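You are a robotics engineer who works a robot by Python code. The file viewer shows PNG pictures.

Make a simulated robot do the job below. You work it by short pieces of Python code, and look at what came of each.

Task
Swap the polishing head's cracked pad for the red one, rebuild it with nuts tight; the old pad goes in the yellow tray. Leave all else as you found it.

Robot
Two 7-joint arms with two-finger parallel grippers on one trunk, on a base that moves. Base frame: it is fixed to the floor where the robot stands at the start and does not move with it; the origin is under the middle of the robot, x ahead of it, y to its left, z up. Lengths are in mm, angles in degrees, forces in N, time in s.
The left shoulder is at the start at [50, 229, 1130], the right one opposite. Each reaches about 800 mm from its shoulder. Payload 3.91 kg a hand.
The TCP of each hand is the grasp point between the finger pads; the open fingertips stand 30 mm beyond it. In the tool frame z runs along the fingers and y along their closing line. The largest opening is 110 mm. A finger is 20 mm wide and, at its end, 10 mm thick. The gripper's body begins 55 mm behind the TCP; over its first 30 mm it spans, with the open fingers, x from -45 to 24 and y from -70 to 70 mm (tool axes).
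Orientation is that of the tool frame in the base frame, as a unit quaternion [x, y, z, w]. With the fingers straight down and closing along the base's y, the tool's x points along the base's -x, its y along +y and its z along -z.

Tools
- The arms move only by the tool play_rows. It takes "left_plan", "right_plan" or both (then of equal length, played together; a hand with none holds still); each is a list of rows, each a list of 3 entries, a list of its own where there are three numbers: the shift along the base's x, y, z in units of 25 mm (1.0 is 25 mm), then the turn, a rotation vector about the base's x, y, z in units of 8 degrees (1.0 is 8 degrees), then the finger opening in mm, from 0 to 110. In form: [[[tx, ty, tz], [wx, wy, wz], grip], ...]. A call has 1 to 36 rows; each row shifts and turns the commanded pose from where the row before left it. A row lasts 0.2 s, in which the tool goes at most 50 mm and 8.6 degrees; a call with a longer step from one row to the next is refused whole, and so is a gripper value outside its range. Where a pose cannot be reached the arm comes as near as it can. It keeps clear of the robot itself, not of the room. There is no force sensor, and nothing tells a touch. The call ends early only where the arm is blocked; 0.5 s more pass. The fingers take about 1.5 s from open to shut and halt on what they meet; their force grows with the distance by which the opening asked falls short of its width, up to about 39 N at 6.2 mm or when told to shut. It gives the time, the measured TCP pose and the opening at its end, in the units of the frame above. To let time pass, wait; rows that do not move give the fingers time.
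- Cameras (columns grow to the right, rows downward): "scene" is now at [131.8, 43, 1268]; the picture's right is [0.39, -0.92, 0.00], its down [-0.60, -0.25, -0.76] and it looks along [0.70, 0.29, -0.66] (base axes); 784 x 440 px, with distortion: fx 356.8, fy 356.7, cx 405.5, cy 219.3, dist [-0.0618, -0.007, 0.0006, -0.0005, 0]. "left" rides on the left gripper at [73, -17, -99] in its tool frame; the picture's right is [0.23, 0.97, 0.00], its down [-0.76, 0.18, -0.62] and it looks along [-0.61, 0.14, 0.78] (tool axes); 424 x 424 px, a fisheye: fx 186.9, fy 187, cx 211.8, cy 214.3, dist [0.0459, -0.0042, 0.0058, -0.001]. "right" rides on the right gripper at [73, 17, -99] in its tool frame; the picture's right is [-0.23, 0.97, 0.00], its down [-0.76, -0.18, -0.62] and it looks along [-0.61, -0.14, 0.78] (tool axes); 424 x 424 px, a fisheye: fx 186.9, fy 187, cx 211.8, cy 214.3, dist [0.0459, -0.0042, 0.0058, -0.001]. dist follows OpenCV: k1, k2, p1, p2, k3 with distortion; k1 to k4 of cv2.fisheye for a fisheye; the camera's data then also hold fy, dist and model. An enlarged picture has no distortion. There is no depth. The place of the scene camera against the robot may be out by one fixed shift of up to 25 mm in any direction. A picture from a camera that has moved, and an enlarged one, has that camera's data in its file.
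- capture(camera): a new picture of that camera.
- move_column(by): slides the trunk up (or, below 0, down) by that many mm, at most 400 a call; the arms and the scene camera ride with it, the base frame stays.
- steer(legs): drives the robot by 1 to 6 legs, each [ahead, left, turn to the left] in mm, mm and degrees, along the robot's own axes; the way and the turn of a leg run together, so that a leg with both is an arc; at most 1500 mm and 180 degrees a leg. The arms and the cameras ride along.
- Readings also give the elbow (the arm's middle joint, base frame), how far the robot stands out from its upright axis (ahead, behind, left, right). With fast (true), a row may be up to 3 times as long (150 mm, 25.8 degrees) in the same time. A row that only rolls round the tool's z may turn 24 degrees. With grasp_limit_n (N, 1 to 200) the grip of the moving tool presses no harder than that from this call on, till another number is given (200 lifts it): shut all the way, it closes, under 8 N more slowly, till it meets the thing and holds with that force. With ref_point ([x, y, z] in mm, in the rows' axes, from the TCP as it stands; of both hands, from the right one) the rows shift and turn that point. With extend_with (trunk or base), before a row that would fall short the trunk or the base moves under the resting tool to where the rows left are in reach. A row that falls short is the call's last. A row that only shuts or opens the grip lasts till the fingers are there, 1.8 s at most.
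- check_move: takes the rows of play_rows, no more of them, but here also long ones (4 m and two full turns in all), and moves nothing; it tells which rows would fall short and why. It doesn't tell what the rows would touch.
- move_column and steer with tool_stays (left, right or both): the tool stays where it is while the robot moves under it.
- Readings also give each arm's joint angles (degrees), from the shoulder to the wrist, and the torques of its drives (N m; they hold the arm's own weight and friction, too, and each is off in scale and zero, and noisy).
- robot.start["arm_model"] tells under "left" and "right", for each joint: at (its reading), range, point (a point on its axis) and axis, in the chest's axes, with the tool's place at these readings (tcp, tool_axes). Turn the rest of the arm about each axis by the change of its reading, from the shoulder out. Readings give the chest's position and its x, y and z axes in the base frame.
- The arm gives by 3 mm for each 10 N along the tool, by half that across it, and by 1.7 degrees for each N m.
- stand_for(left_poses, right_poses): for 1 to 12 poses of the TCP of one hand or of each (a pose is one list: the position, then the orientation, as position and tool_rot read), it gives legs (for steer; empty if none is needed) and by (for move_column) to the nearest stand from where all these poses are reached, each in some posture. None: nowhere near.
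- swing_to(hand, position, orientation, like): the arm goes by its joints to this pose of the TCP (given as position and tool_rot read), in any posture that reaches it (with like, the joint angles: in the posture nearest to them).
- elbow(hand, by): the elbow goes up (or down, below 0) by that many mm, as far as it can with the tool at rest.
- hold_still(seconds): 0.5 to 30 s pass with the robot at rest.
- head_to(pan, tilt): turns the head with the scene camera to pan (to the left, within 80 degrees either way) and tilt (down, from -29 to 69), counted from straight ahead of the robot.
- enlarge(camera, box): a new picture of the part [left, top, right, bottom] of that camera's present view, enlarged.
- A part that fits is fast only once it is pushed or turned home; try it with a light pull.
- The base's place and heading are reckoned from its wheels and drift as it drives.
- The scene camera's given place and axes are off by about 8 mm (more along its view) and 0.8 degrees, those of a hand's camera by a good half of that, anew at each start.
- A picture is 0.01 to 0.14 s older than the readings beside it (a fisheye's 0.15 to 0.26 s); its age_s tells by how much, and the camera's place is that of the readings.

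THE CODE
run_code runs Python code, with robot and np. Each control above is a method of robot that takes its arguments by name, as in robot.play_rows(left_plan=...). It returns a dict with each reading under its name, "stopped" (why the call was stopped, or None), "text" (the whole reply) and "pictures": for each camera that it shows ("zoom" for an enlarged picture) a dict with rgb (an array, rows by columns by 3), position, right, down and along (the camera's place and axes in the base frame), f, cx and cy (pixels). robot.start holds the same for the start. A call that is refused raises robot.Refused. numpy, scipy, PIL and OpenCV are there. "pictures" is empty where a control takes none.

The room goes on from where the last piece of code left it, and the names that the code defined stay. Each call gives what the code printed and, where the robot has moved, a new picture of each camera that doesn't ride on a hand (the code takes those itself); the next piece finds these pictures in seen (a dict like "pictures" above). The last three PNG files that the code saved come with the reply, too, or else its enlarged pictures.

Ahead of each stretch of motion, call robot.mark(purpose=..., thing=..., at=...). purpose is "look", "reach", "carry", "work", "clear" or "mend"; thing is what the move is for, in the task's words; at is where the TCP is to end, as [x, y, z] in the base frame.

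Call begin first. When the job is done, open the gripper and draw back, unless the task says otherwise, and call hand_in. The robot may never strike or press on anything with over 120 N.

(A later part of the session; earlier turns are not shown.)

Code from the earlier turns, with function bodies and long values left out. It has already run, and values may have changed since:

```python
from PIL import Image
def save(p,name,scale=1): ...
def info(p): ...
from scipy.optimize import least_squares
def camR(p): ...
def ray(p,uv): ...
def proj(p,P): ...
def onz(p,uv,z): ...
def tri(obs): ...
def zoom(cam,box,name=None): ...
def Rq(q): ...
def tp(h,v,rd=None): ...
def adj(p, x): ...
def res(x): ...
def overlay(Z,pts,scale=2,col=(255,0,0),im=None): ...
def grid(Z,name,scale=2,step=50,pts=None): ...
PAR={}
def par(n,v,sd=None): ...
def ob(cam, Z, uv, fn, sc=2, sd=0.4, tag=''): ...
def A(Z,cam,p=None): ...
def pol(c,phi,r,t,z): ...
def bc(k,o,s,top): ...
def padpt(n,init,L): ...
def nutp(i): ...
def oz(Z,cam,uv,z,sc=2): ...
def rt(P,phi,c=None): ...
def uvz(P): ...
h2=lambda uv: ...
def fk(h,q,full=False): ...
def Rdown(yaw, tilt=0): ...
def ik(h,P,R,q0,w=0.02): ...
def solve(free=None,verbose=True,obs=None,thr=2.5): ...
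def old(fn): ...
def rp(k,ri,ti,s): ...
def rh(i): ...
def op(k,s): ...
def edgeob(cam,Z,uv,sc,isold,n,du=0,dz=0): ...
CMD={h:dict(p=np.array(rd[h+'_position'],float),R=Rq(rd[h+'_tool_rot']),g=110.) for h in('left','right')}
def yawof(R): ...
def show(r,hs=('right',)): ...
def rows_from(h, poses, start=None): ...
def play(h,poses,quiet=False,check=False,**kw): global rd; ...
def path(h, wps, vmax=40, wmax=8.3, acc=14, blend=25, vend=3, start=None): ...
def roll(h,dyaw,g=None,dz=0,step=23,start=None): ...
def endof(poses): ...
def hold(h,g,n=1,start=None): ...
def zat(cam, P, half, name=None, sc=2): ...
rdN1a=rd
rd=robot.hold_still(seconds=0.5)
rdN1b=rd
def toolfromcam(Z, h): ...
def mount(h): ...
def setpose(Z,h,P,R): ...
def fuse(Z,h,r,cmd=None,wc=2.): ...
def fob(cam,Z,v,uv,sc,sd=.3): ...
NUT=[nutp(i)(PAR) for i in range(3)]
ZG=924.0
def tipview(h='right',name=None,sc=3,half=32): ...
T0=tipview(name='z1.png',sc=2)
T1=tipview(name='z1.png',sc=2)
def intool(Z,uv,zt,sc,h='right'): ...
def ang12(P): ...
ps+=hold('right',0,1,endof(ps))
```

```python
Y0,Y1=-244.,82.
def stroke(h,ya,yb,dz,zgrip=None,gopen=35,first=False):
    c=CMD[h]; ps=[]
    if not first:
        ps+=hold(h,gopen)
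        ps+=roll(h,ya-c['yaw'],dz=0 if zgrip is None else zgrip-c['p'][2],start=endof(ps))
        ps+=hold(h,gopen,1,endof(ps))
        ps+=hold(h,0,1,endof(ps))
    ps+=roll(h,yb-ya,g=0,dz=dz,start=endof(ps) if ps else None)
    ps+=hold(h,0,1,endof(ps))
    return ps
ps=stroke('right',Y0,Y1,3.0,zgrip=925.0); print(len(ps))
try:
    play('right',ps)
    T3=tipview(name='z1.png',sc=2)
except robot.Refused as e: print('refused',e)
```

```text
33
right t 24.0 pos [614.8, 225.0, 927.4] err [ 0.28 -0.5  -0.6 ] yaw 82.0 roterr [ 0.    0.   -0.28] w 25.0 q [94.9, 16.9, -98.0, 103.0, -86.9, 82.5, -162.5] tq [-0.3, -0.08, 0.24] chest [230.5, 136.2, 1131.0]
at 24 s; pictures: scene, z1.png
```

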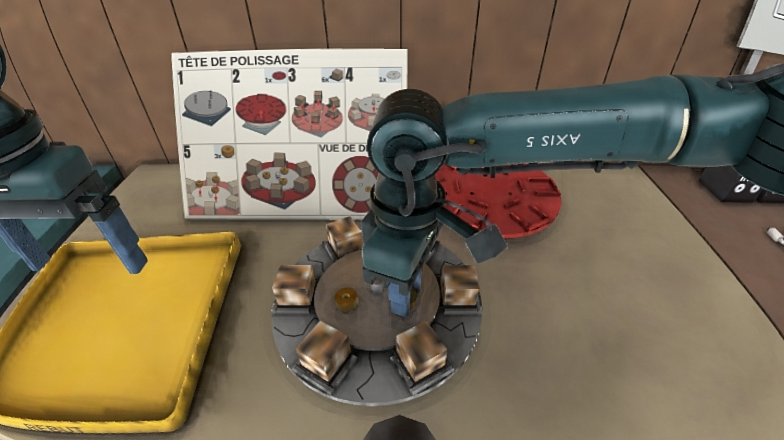

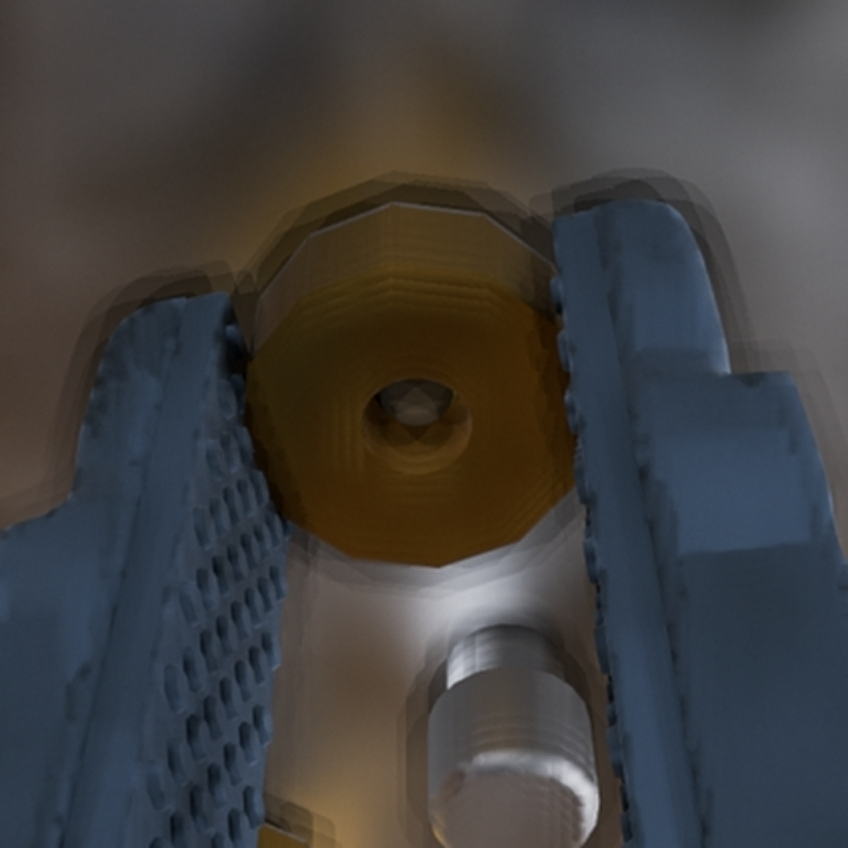

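```python
ps=stroke('right',Y0,Y1,4.0,zgrip=926.2)
play('right',ps)
T4=tipview(name='z1.png',sc=2)
```

```text
right t 31.8 pos [615.1, 224.9, 928.5] err [ 0.58 -0.6  -1.7 ] yaw 82.0 roterr [0.   0.   0.13] w 26.6 q [94.9, 16.9, -97.8, 103.1, -87.1, 82.8, -162.6] tq [-0.26, 0.26, 0.18] chest [231.0, 137.0, 1133.0]
at 32 s; pictures: scene, z1.png
```

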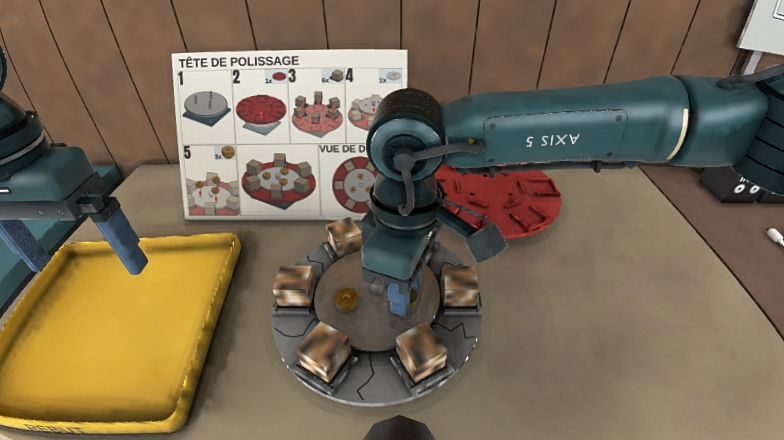

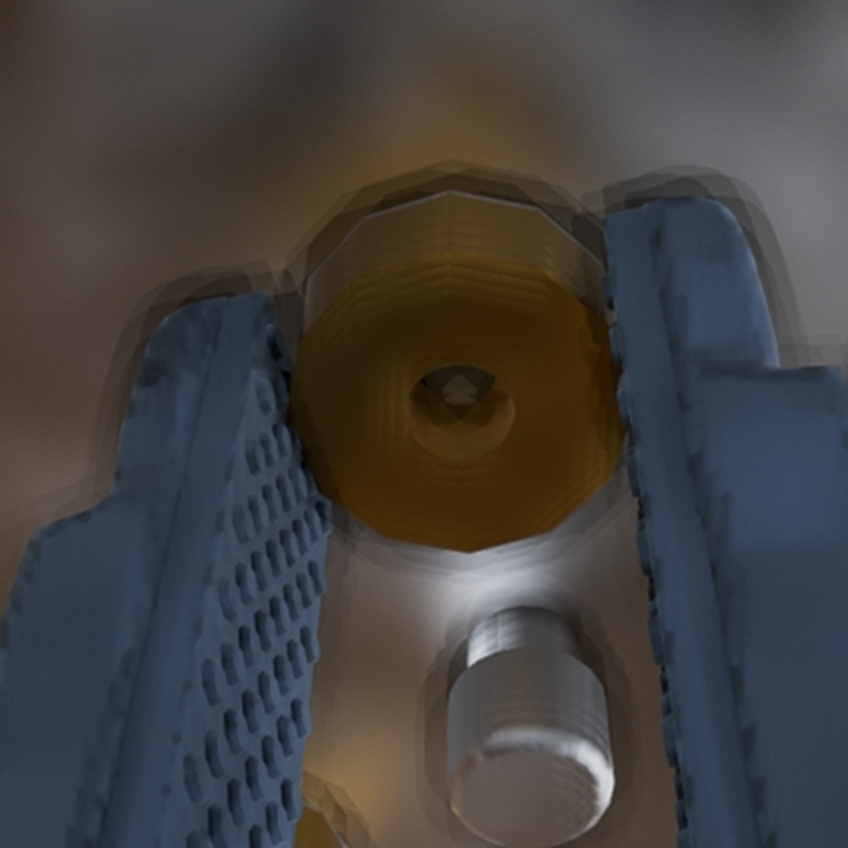

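```python
ps=stroke('right',Y0,Y1,3.6,zgrip=927.2)
play('right',ps)
T5=tipview(name='z1.png',sc=2)
```

```text
right t 40.0 pos [613.5, 225.0, 931.3] err [-1.02 -0.5   0.5 ] yaw 82.0 roterr [ 0.09  0.08 -0.19] w 26.9 q [95.0, 16.9, -97.1, 102.9, -86.5, 83.3, -162.6] tq [-0.05, 0.0, 0.22] chest [230.3, 137.2, 1129.9]
at 40 s; pictures: scene, z1.png
```

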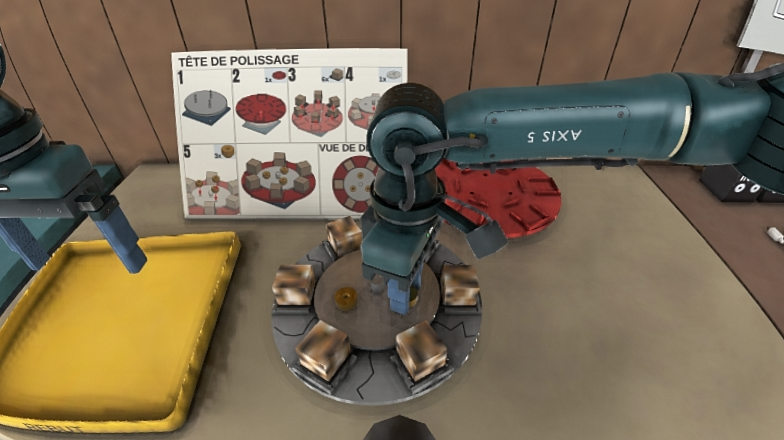

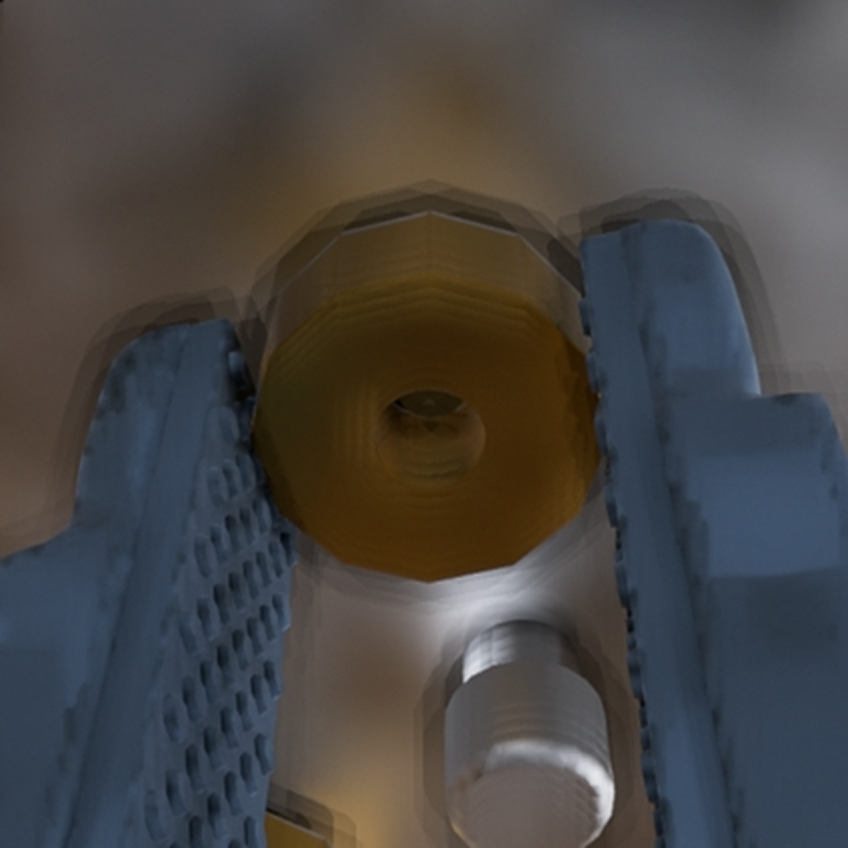

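```python
TU=np.array([np.cos(np.radians(14.)),np.sin(np.radians(14.)),0]);TV=np.array([-TU[1],TU[0],0])
def W(u,v,z=0): return u*TU+v*TV+[0,0,z]
def at(p,z): return np.r_[np.array(p)[:2],z]
NSPOT={1:W(552,-195),0:W(552,-135),2:W(552,-75)}
def carry(h,dest,yaw,zc,g=None,zv0=14,zv1=14,**kw):
    # straight up, across at height zc, straight down
    c=CMD[h]; g=c['g'] if g is None else g
    y0=c['yaw']
    wps=[(at(c['p'],zc),y0,c['g']),(at(dest,max(zc,dest[2])),yaw,g),(dest,yaw,g)]
    return path(h,wps,**kw)
dest=at(NSPOT[1],857.2)
c=CMD['right']
ps=path('right',[(at(c['p'],972),82,0),(at(W(590,-90),972),20,0),(at(dest,905),-20,0),(dest,-30,0)],blend=22); print(len(ps))
play('right',ps,check=True)
robot.mark(purpose='carry',thing='first nut',at=dest.tolist())
play('right',ps+hold('right',0,1,endof(ps)))
T6=tipview(name='z1.png',sc=2)
```

```text
18
every row is in reach
right t 44.1 pos [582.5, -56.0, 858.0] err [-0.28 -0.33  0.8 ] yaw -30.0 roterr [ 0.03  0.11 -0.02] w 26.9 q [89.3, 74.3, -109.4, 136.3, -104.8, 76.4, -72.6] tq [-0.14, -0.15, 0.22] chest [229.8, 137.3, 1131.1]
at 44 s; pictures: scene, z1.png
```

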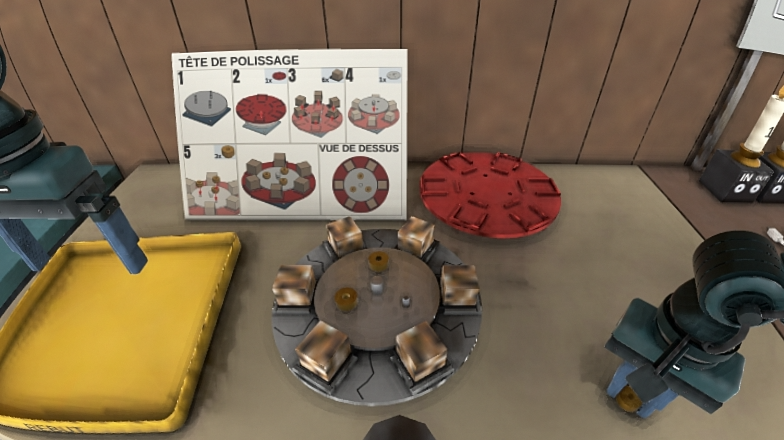

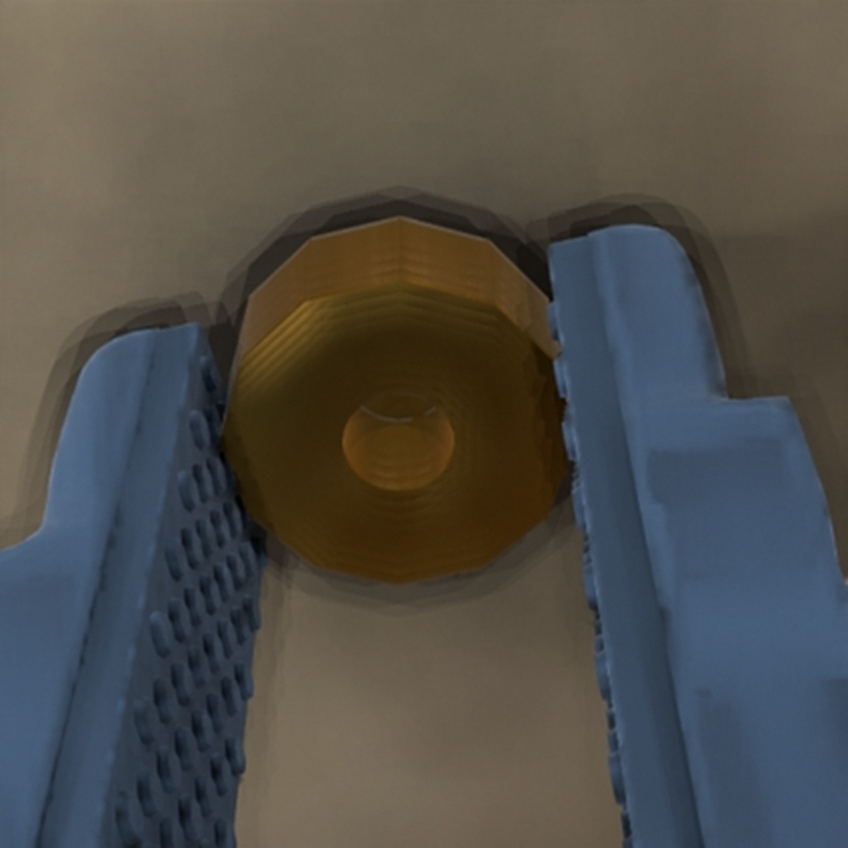

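```python
robot.mark(purpose='clear',thing='first nut',at=CMD['right']['p'].tolist())
play('right',hold('right',36,2))
T7=tipview(name='z1.png',sc=2)
PARK={'nut1':(CMD['right']['p'].copy(),CMD['right']['yaw'])}
Z=zat('scene',NUT[1]+[0,20,-5],35,'z2.png',2); ZST=Z
```

```text
right t 44.8 pos [582.4, -56.0, 858.0] err [-0.38 -0.33  0.8 ] yaw -30.0 roterr [ 0.06  0.22 -0.02] w 36.0 q [89.2, 74.4, -109.4, 136.3, -104.8, 76.4, -72.6] tq [-0.14, -0.14, 0.23] chest [229.8, 137.3, 1131.1]
at 45 s; pictures: scene, z1.png, z2.png
```

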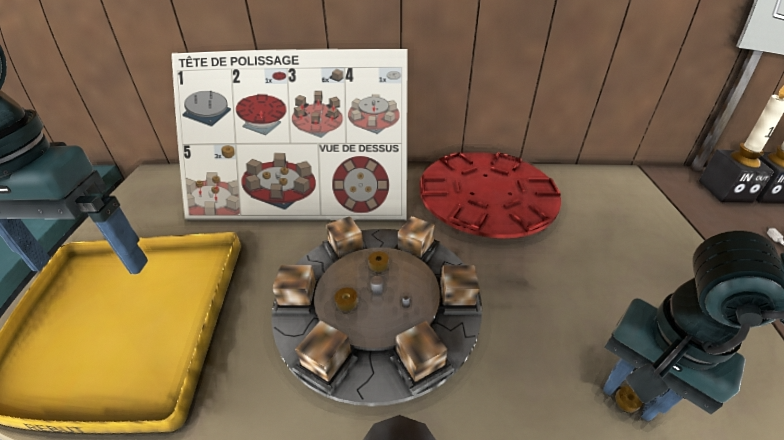

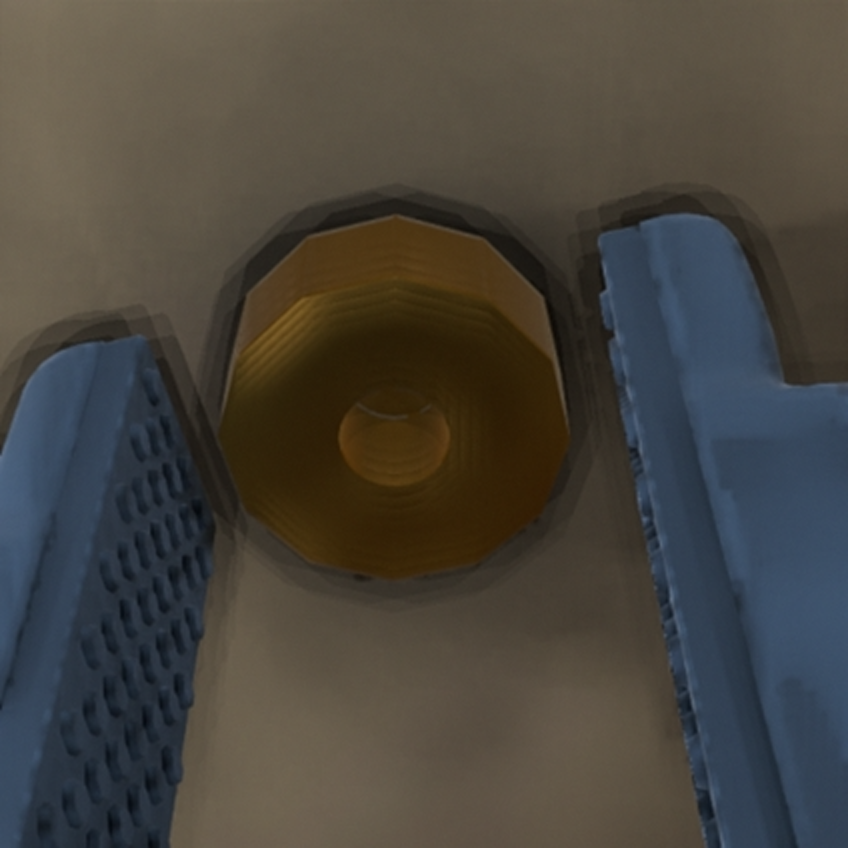

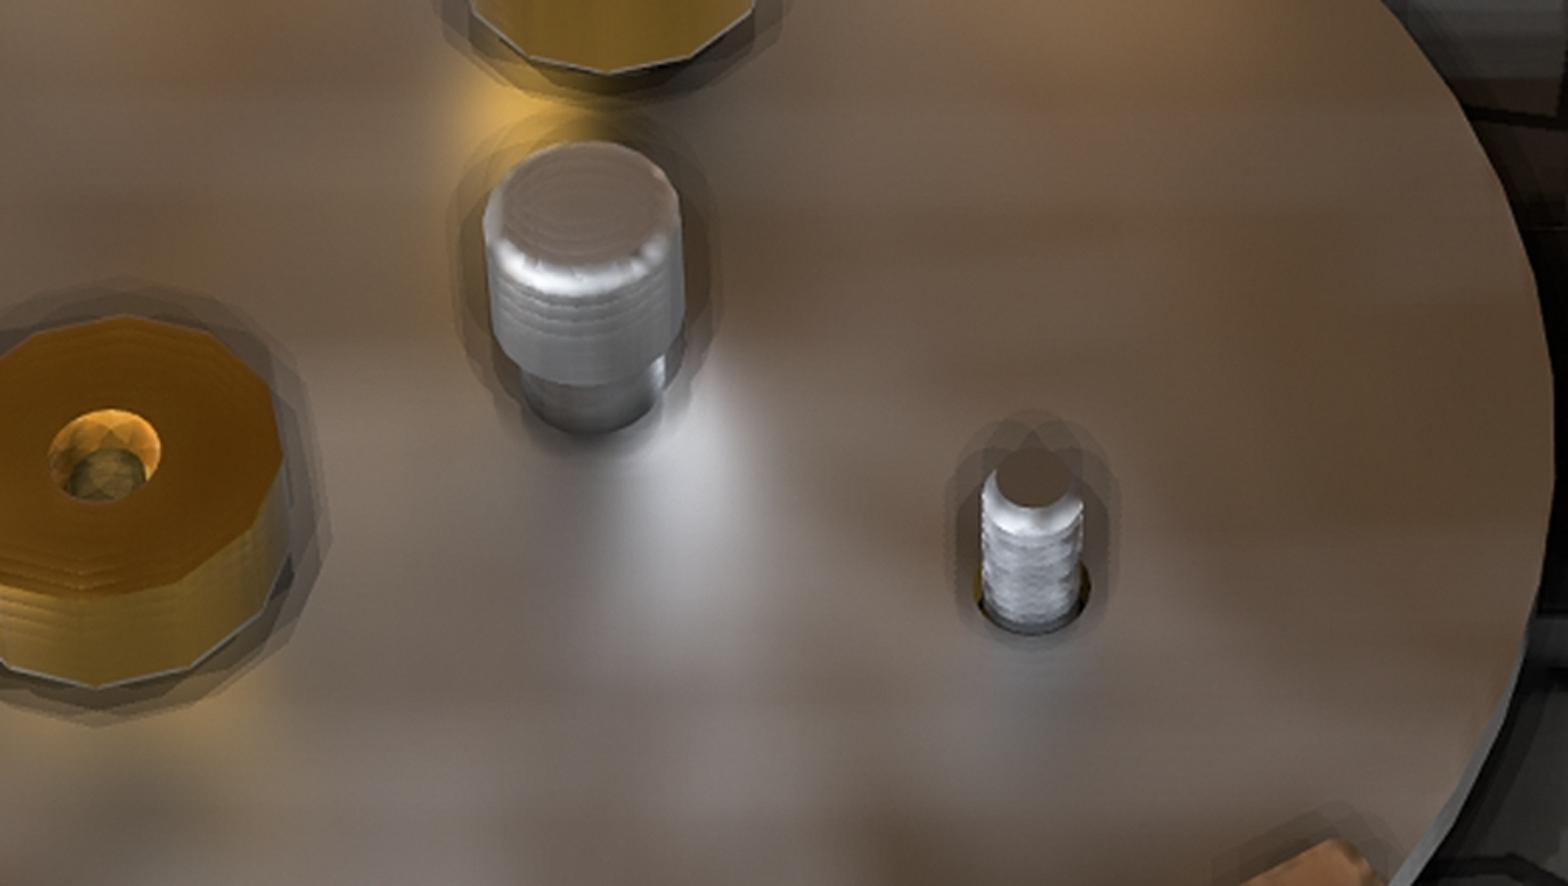

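```python
c=CMD['right']
def tonut(i,wm):
    c=CMD['right']
    return path('right',[(at(c['p'],900),c['yaw'],36),(at(W(600,-80),968),c['yaw']-60,36),(at(NUT[i],968),Y0,36),(at(NUT[i],945),Y0,36)],blend=22,wmax=wm)
robot.mark(purpose='reach',thing='second nut',at=at(NUT[0],ZG).tolist())
ps=tonut(0,18); print(len(ps))
try: play('right',ps+hold('right',36,1,endof(ps)))
except robot.Refused as e: print(e)
T8=tipview(name='z1.png',sc=2,half=45)
im=overlay(A(T8,'right'),NUT,2); Image.fromarray(im).save('z1.png')
```

```text
17
row 3 steps farther than a row can; nothing moved
at 45 s; pictures: scene, z1.png
```

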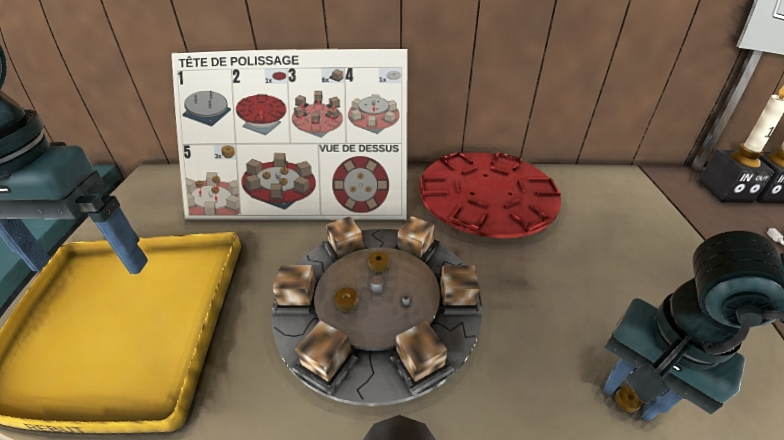

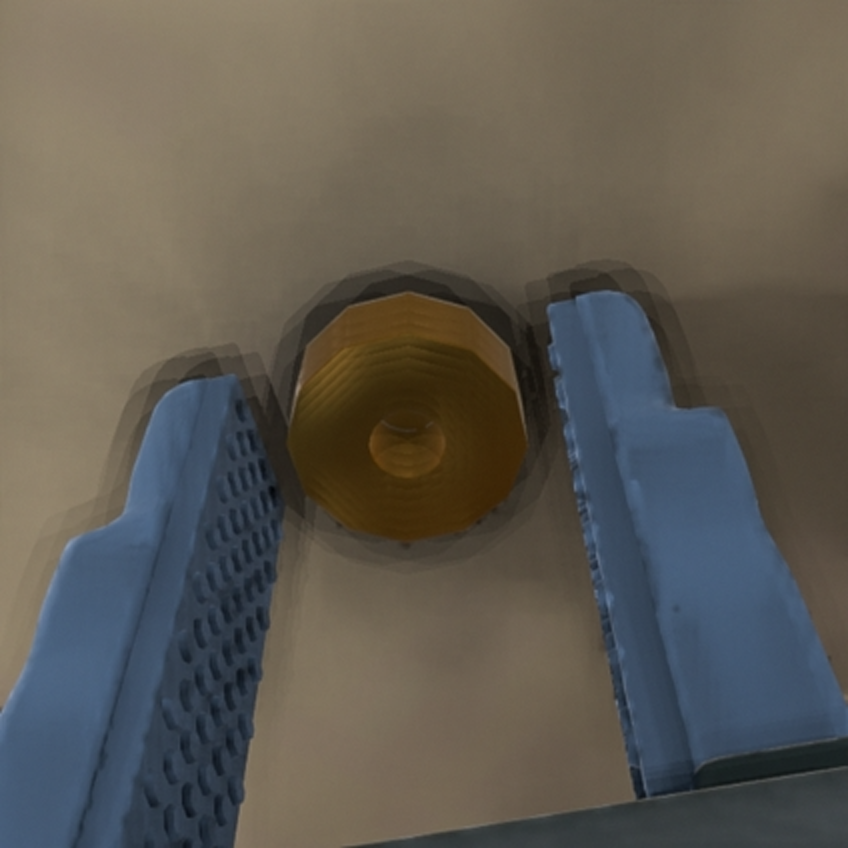

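```python
def spread(h,pts,yaw,g,skip0=0,skip1=0,start=None):
    # waypoints with the turn spread by distance over the middle legs
    c=start or CMD[h]; P=[c['p']]+[np.array(p,float) for p in pts]
    L=np.array([np.linalg.norm(P[i+1]-P[i]) for i in range(len(pts))]); w=L.copy()
    if skip0: w[:skip0]=0
    if skip1: w[-skip1:]=0
    f=np.cumsum(w)/max(w.sum(),1e-9)
    return [(P[i+1],c['yaw']+(yaw-c['yaw'])*f[i],c['g']+(g-c['g'])*f[i]) for i in range(len(pts))]
def tonut(i):
    c=CMD['right']
    return path('right',spread('right',[at(c['p'],900),at(W(590,-80),968),at(NUT[i],968),at(NUT[i],945)],Y0,36),blend=25,wmax=8.4,acc=20)
ps=tonut(0); print(len(ps))
play('right',ps+hold('right',36,1,endof(ps)))
T8=tipview(name='z1.png',sc=2,half=45)
im=overlay(A(T8,'right'),NUT,2); Image.fromarray(im).save('z1.png')
```

```text
28
right t 50.9 pos [598.0, 295.3, 944.7] err [ 1.01 -0.55 -0.3 ] yaw -244.0 roterr [ 0.    0.   -0.27] w 36.0 q [103.9, 2.3, -104.0, 91.2, -75.9, 76.8, 163.4] tq [-0.26, -0.16, 0.21] chest [230.2, 135.8, 1130.5]
at 51 s; pictures: scene, z1.png
```

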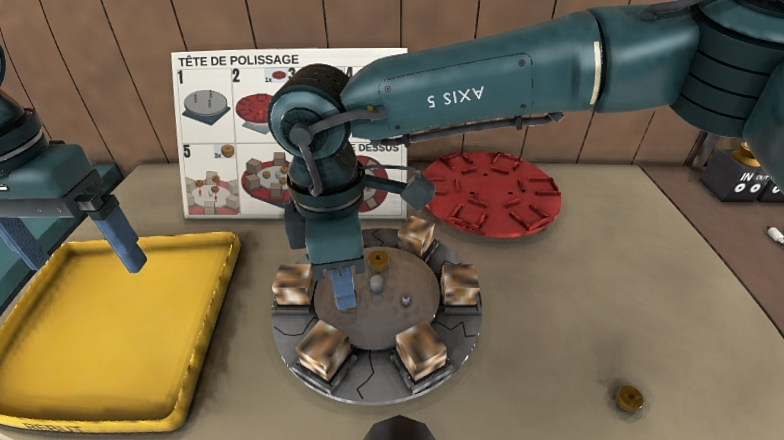

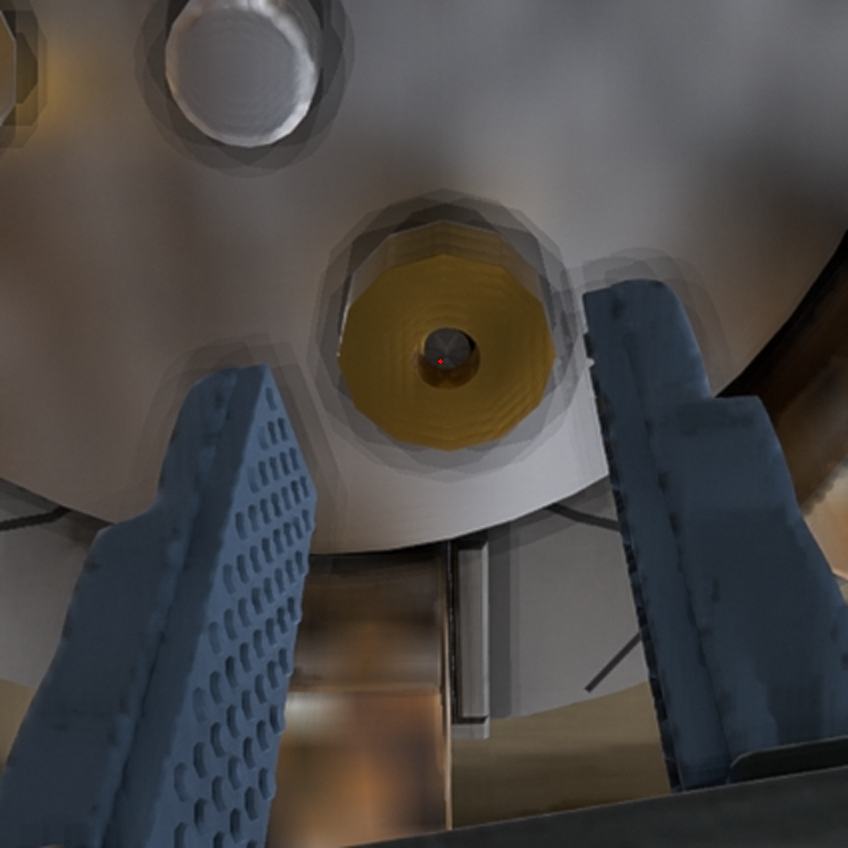

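```python
def unscrew(i,label,off=(0,0)):
    P=NUT[i][:2]+off
    ps=path('right',[(at(P,ZG),Y0,36)],vmax=15); play('right',ps,quiet=True)
    robot.mark(purpose='work',thing=label,at=at(P,ZG+7).tolist())
    ps=hold('right',0); ps+=roll('right',16,step=8,start=endof(ps)); ps+=roll('right',Y1-Y0-16,dz=1.1,start=endof(ps))+[]
    play('right',ps+hold('right',0,1,endof(ps))); ims=[tipview()]
    for k,dz in ((1,1.2),(2,1.2),(3,4.0)):
        play('right',stroke('right',Y0,Y1,dz,zgrip=ZG+1.1*k-(0.5 if k==3 else 0))); ims.append(tipview())
    Image.fromarray(np.hstack([z['rgb'] for z in ims])).save('z1.png'); return ims
U0=unscrew(0,'second nut',(-0.4,0))
```

```text
right t 56.5 pos [597.3, 295.2, 925.0] err [ 0.71 -0.65 -0.1 ] yaw 82.0 roterr [-0.09 -0.08 -0.03] w 25.0 q [92.5, 3.8, -95.3, 91.6, -87.7, 84.9, -160.7] tq [0.42, 0.39, 0.3] chest [230.4, 136.0, 1130.2]
right t 64.8 pos [596.9, 297.2, 926.3] err [ 0.31  1.35 -0.  ] yaw 82.0 roterr [0.5  0.13 0.21] w 25.0 q [92.9, 3.9, -95.3, 91.6, -87.3, 84.4, -161.1] tq [0.55, 0.85, 0.12] chest [230.5, 136.2, 1130.9]
right t 72.5 pos [597.0, 294.4, 929.7] err [ 0.41 -1.45  2.3 ] yaw 82.0 roterr [0.   0.   0.13] w 26.5 q [92.1, 4.0, -94.6, 91.5, -88.0, 85.5, -161.0] tq [0.28, 0.21, 0.21] chest [229.7, 135.0, 1133.1]
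right t 80.4 pos [595.9, 293.6, 934.4] err [-0.69 -2.25  3.6 ] yaw 82.0 roterr [ 0.23 -0.26 -0.19] w 26.8 q [92.8, 4.2, -94.1, 92.0, -87.6, 85.8, -160.5] tq [0.0, 0.18, 0.27] chest [229.6, 135.3, 1129.3]
at 80 s; pictures: scene, z1.png
```

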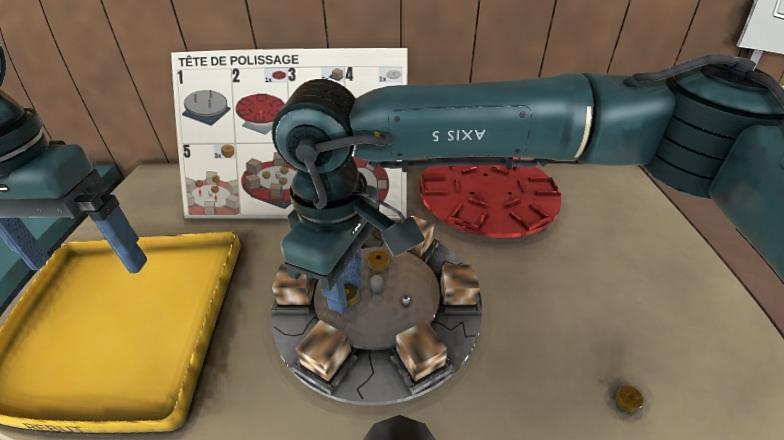

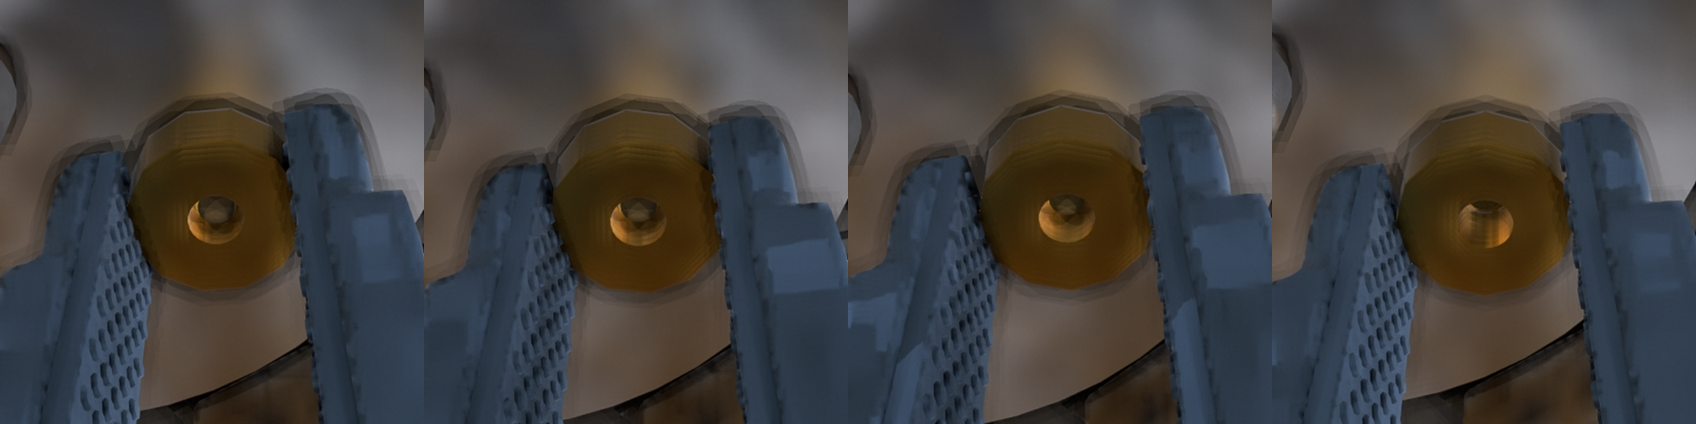

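```python
Z=zat('right',NUT[0]+[10,-25,0],75,'z1.png',3)
print(toolfromcam(Z,'right')[0],rd['right_position'],CMD['right']['p'])
def fkpos(r,h):
    P,R=fk(h,r[h+'_joint angles']); C=np.array(r['chest axes']).T; return np.array(r['chest position'])+C@P
print('fk',fkpos(rd,'right'),'| N1b',fkpos(rdN1b,'right'),rdN1b['right_position'],'| N1a',fkpos(rdN1a,'right'),rdN1a['right_position'])
setpose(Z,'right',*toolfromcam(Z,'right'))
Image.fromarray(overlay(A(Z,'right'),[NUT[2],at(NUT[1],888.8),at(NUT[1],901.8),at(PAR['hc'],909.2)],3)).save('z1.png'); ZU=Z
```

```text
[596.03 294.71 932.69] [595.9, 293.6, 934.4] [596.59 295.85 930.8 ]
fk [596.27 293.47 933.09] | N1b [613.03 225.48 954.05] [614.7, 225.6, 955.2] | N1a [612.84 225.28 955.14] [614.3, 223.1, 955.4]
at 80 s; pictures: z1.png
```

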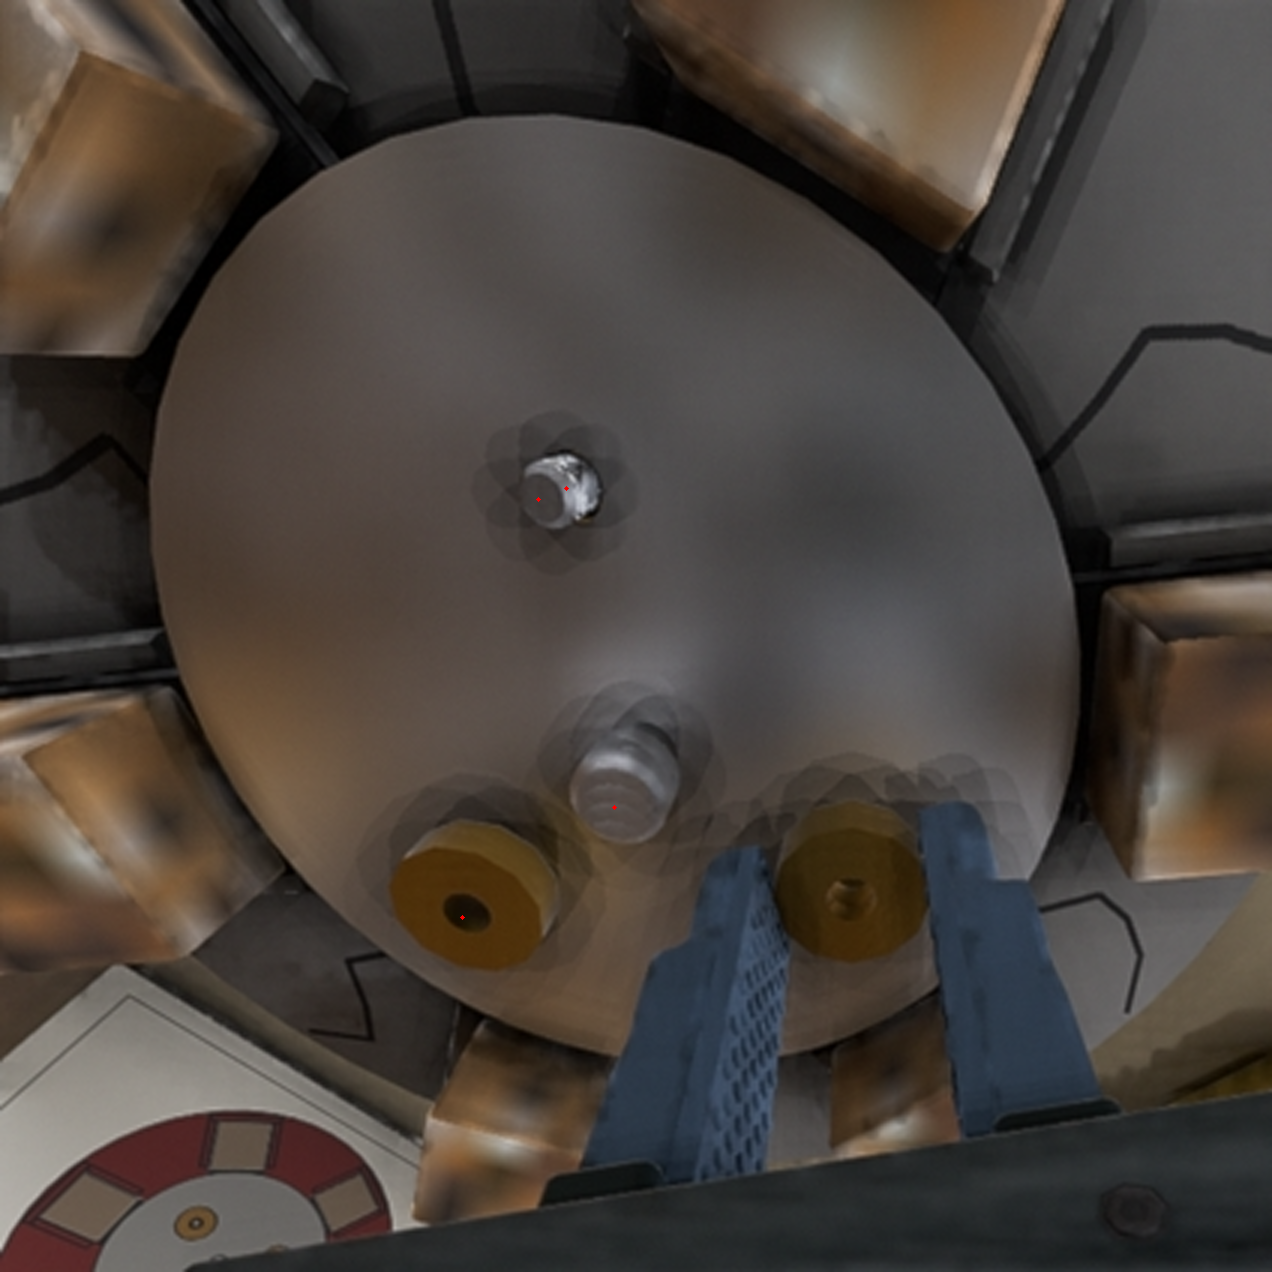

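```python
def est(h,r=None):
    r=r or rd; F=robot.capture(camera=h)['pictures'][h]
    a,b,c=np.array(r[h+'_position']),toolfromcam(F,h)[0],fkpos(r,h)
    LOG.append((h,r['t'],CMD[h]['p'].copy(),a,b,c,np.array(r['chest position'])))
    print('  est err: reading',a-CMD[h]['p'],'cam',b-CMD[h]['p'],'fk',c-CMD[h]['p']); return (a+b)/2
LOG=[]
def parknut(i,label,z):
    dest=at(NSPOT[i],z); c=CMD['right']
    ps=path('right',spread('right',[at(c['p'],972),at(W(590,-80),972),at(dest,905),dest],-40,0,1,1),blend=22)
    robot.mark(purpose='carry',thing=label,at=dest.tolist())
    play('right',ps+hold('right',0,1,endof(ps))); return est('right')
parknut(0,'second nut',855.5)
T6=tipview(name='z1.png',sc=2)
```

```text
right t 85.0 pos [568.3, 0.9, 859.6] err [ 0.04 -1.65  4.1 ] yaw -40.0 roterr [0.19 0.18 0.27] w 26.8 q [87.8, 61.3, -107.9, 136.8, -105.2, 77.2, -49.1] tq [-0.07, -0.09, 0.21] chest [228.8, 135.5, 1132.5]
  est err: reading [ 0.04 -1.65  4.1 ] cam [-0.29 -0.47  3.08] fk [-1.07 -1.71  3.68]
at 85 s; pictures: scene, z1.png
```

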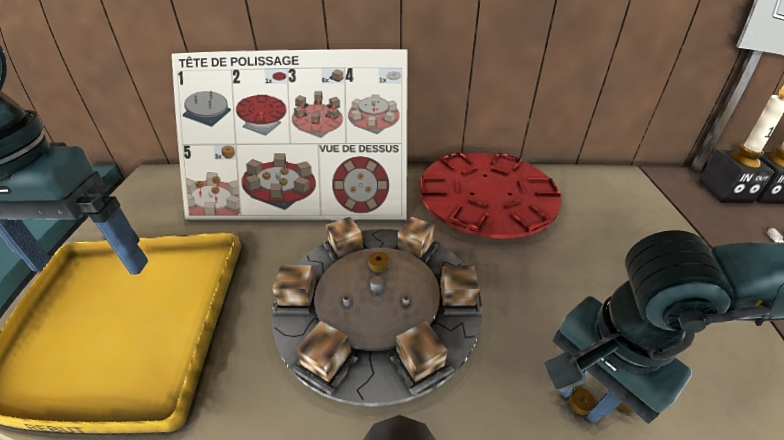

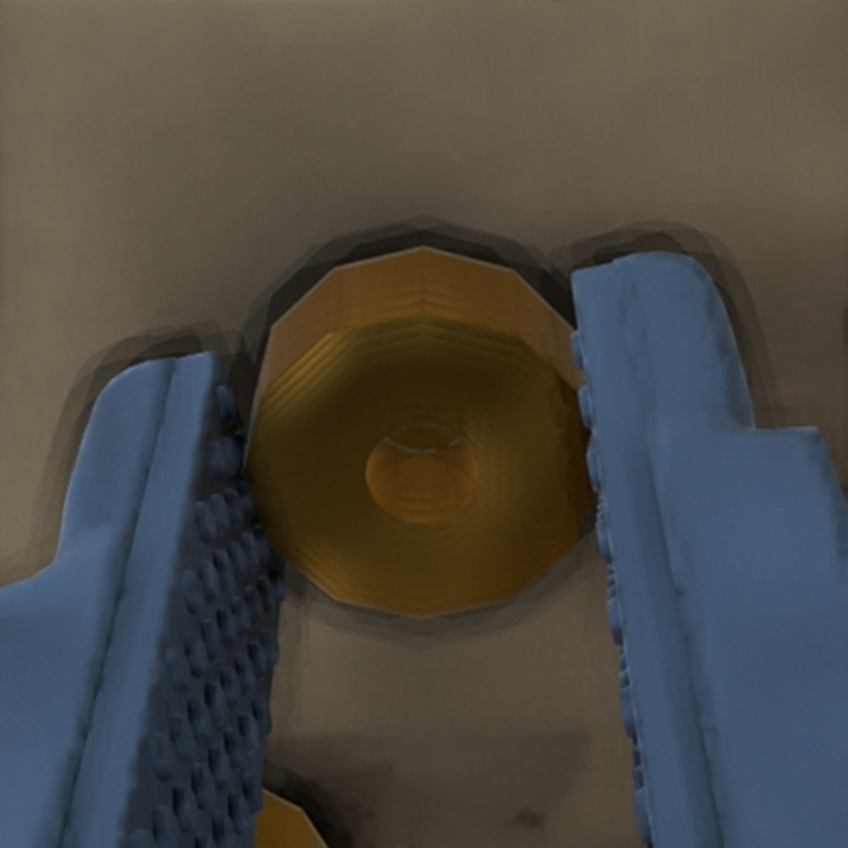

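```python
CMD['right']['p']=CMD['right']['p']+[-0.2,-1.3,3.4]
c=CMD['right']; ps=[(at(c['p'],856.6),c['yaw'],0)]
play('right',ps,quiet=True)
robot.mark(purpose='clear',thing='second nut',at=CMD['right']['p'].tolist())
play('right',hold('right',36,1)); est('right'); PARK['nut0']=(CMD['right']['p'].copy(),CMD['right']['yaw'])
T7=tipview(name='z2.png',sc=1)
robot.mark(purpose='reach',thing='third nut',at=at(NUT[2],ZG).tolist())
ps=tonut(2)
play('right',ps+hold('right',36,1,endof(ps))); est('right')
T8=zat('right',at(PAR['hc'],900)+[20,0,0],70); fuse(T8,'right',rd,CMD['right']['p'])
im=overlay(A(T8,'right'),[NUT[2],at(NUT[1],901.8),at(NUT[0],901.8),at(PAR['hc'],909.2)],3); Image.fromarray(im).save('z1.png')
```

```text
right t 86.7 pos [567.5, 1.8, 855.0] err [-0.56  0.55 -1.6 ] yaw -40.0 roterr [-0.11  0.04 -0.24] w 36.0 q [87.4, 61.1, -108.2, 136.7, -106.1, 77.1, -48.4] tq [-0.2, -0.15, 0.28] chest [228.8, 135.5, 1132.5]
  est err: reading [-0.56  0.55 -1.6 ] cam [-0.47  0.59 -1.8 ] fk [-0.59 -0.7  -0.46]
right t 92.4 pos [666.5, 275.1, 944.0] err [-0.18 -0.76 -1.  ] yaw -244.0 roterr [-0.22 -0.13 -0.11] w 36.0 q [98.9, 7.1, -100.6, 82.8, -80.1, 82.0, 152.0] tq [-0.23, -0.14, 0.21] chest [229.7, 135.5, 1127.9]
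  est err: reading [-0.18 -0.76 -1.  ] cam [ 0.65  0.48 -2.03] fk [-0.26 -1.   -2.08]
at 92 s; pictures: scene, z2.png, z1.png
```

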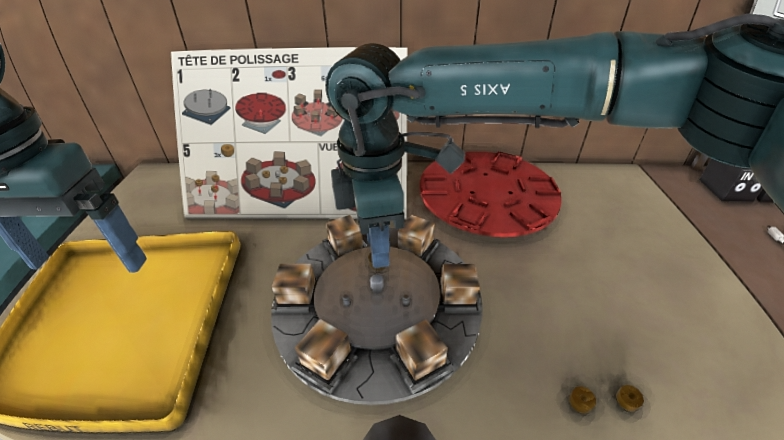

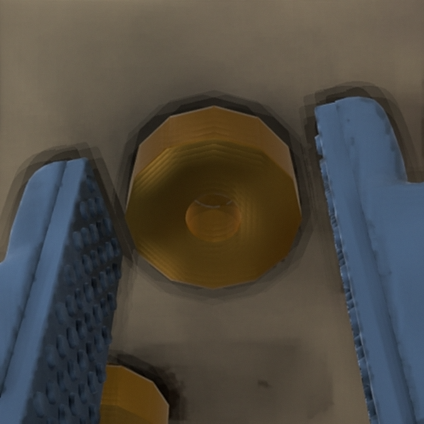

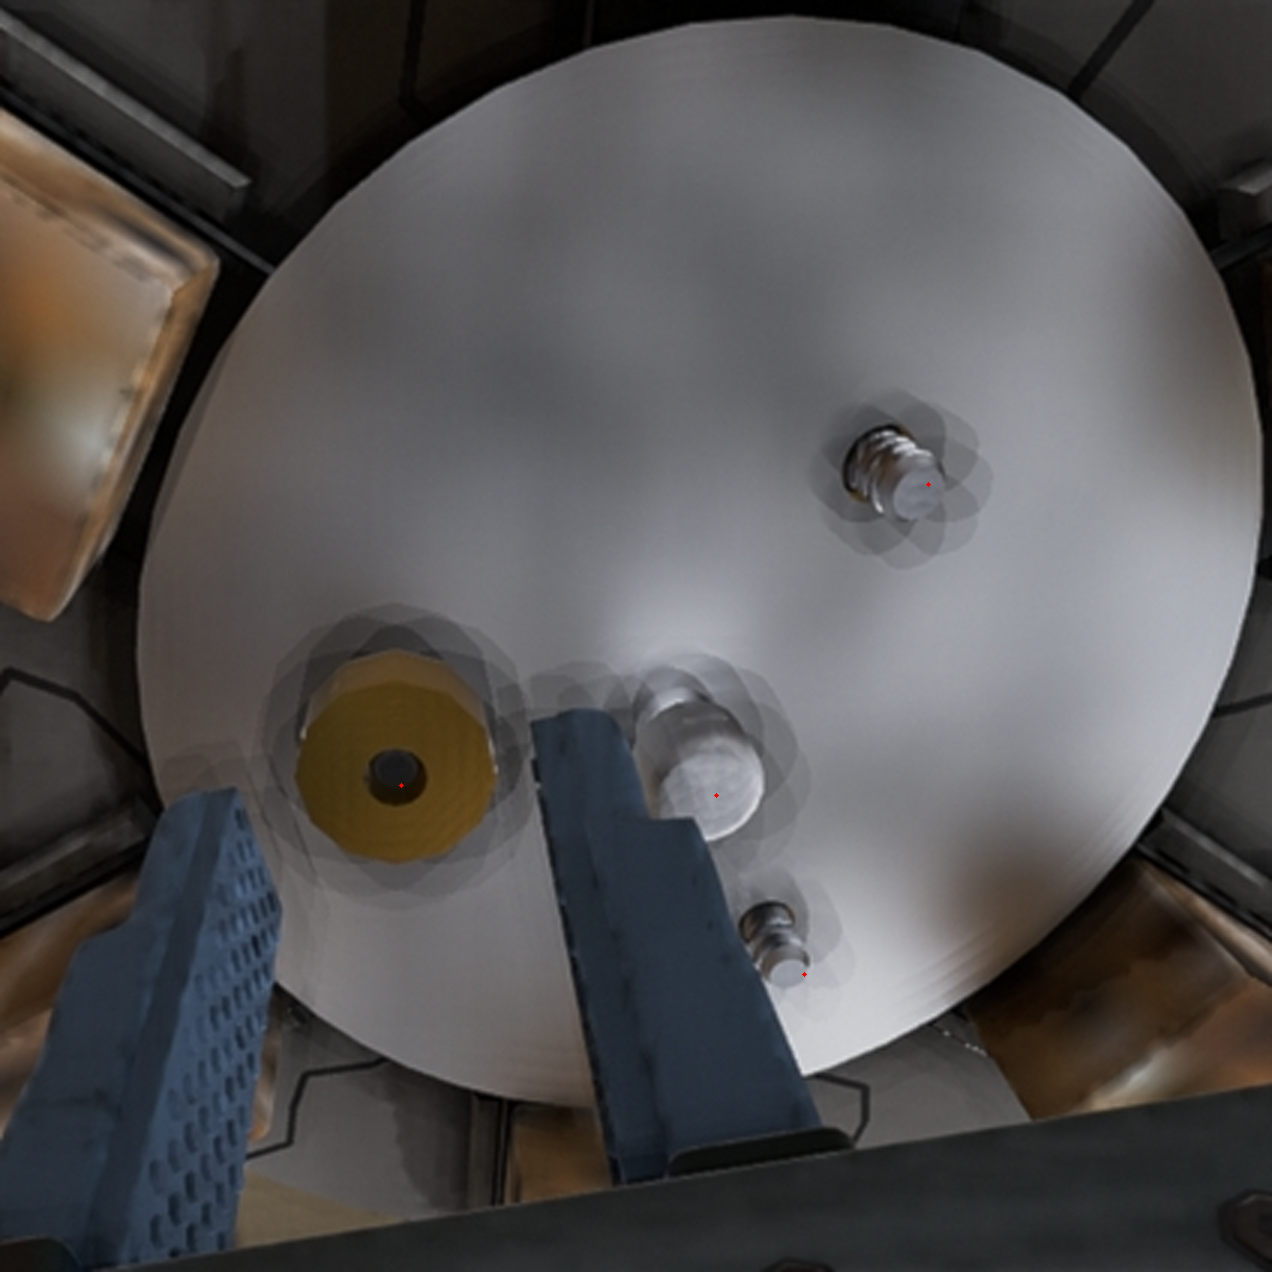

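```python
CMD['right']['p']=CMD['right']['p']+[0.1,-0.2,-1.6]
U2=unscrew(2,'third nut'); est('right')
```

```text
right t 97.4 pos [665.7, 276.9, 926.0] err [-0.98  1.04  0.9 ] yaw 82.0 roterr [-0.08  0.09 -0.35] w 24.9 q [92.1, 7.7, -94.8, 82.8, -87.5, 85.8, -173.1] tq [0.81, 0.24, 0.24] chest [230.4, 135.6, 1128.3]
right t 105.5 pos [667.6, 275.4, 926.1] err [ 0.92 -0.46 -0.2 ] yaw 82.0 roterr [ 0.47 -0.2  -0.6 ] w 26.4 q [85.6, 8.1, -87.1, 83.2, -94.8, 91.3, -172.8] tq [0.6, 0.7, 0.25] chest [230.2, 136.4, 1132.9]
right t 114.2 pos [665.2, 276.4, 928.0] err [-1.48  0.54  0.6 ] yaw 82.0 roterr [ 0.23 -0.26 -0.92] w 26.8 q [94.2, 7.8, -97.4, 83.3, -85.3, 83.4, -172.5] tq [-0.25, 0.56, 0.15] chest [229.7, 135.2, 1130.5]
right t 122.5 pos [665.6, 274.9, 932.5] err [-1.08 -0.96  1.7 ] yaw 82.0 roterr [-0.1  -0.24 -0.76] w 26.5 q [91.6, 8.0, -93.3, 83.2, -88.3, 87.1, -172.4] tq [0.2, 0.09, 0.28] chest [229.7, 135.1, 1130.5]
  est err: reading [-1.08 -0.96  1.7 ] cam [-0.15 -0.8   1.25] fk [-0.71 -1.75  2.79]
at 122 s; pictures: scene, z1.png
```

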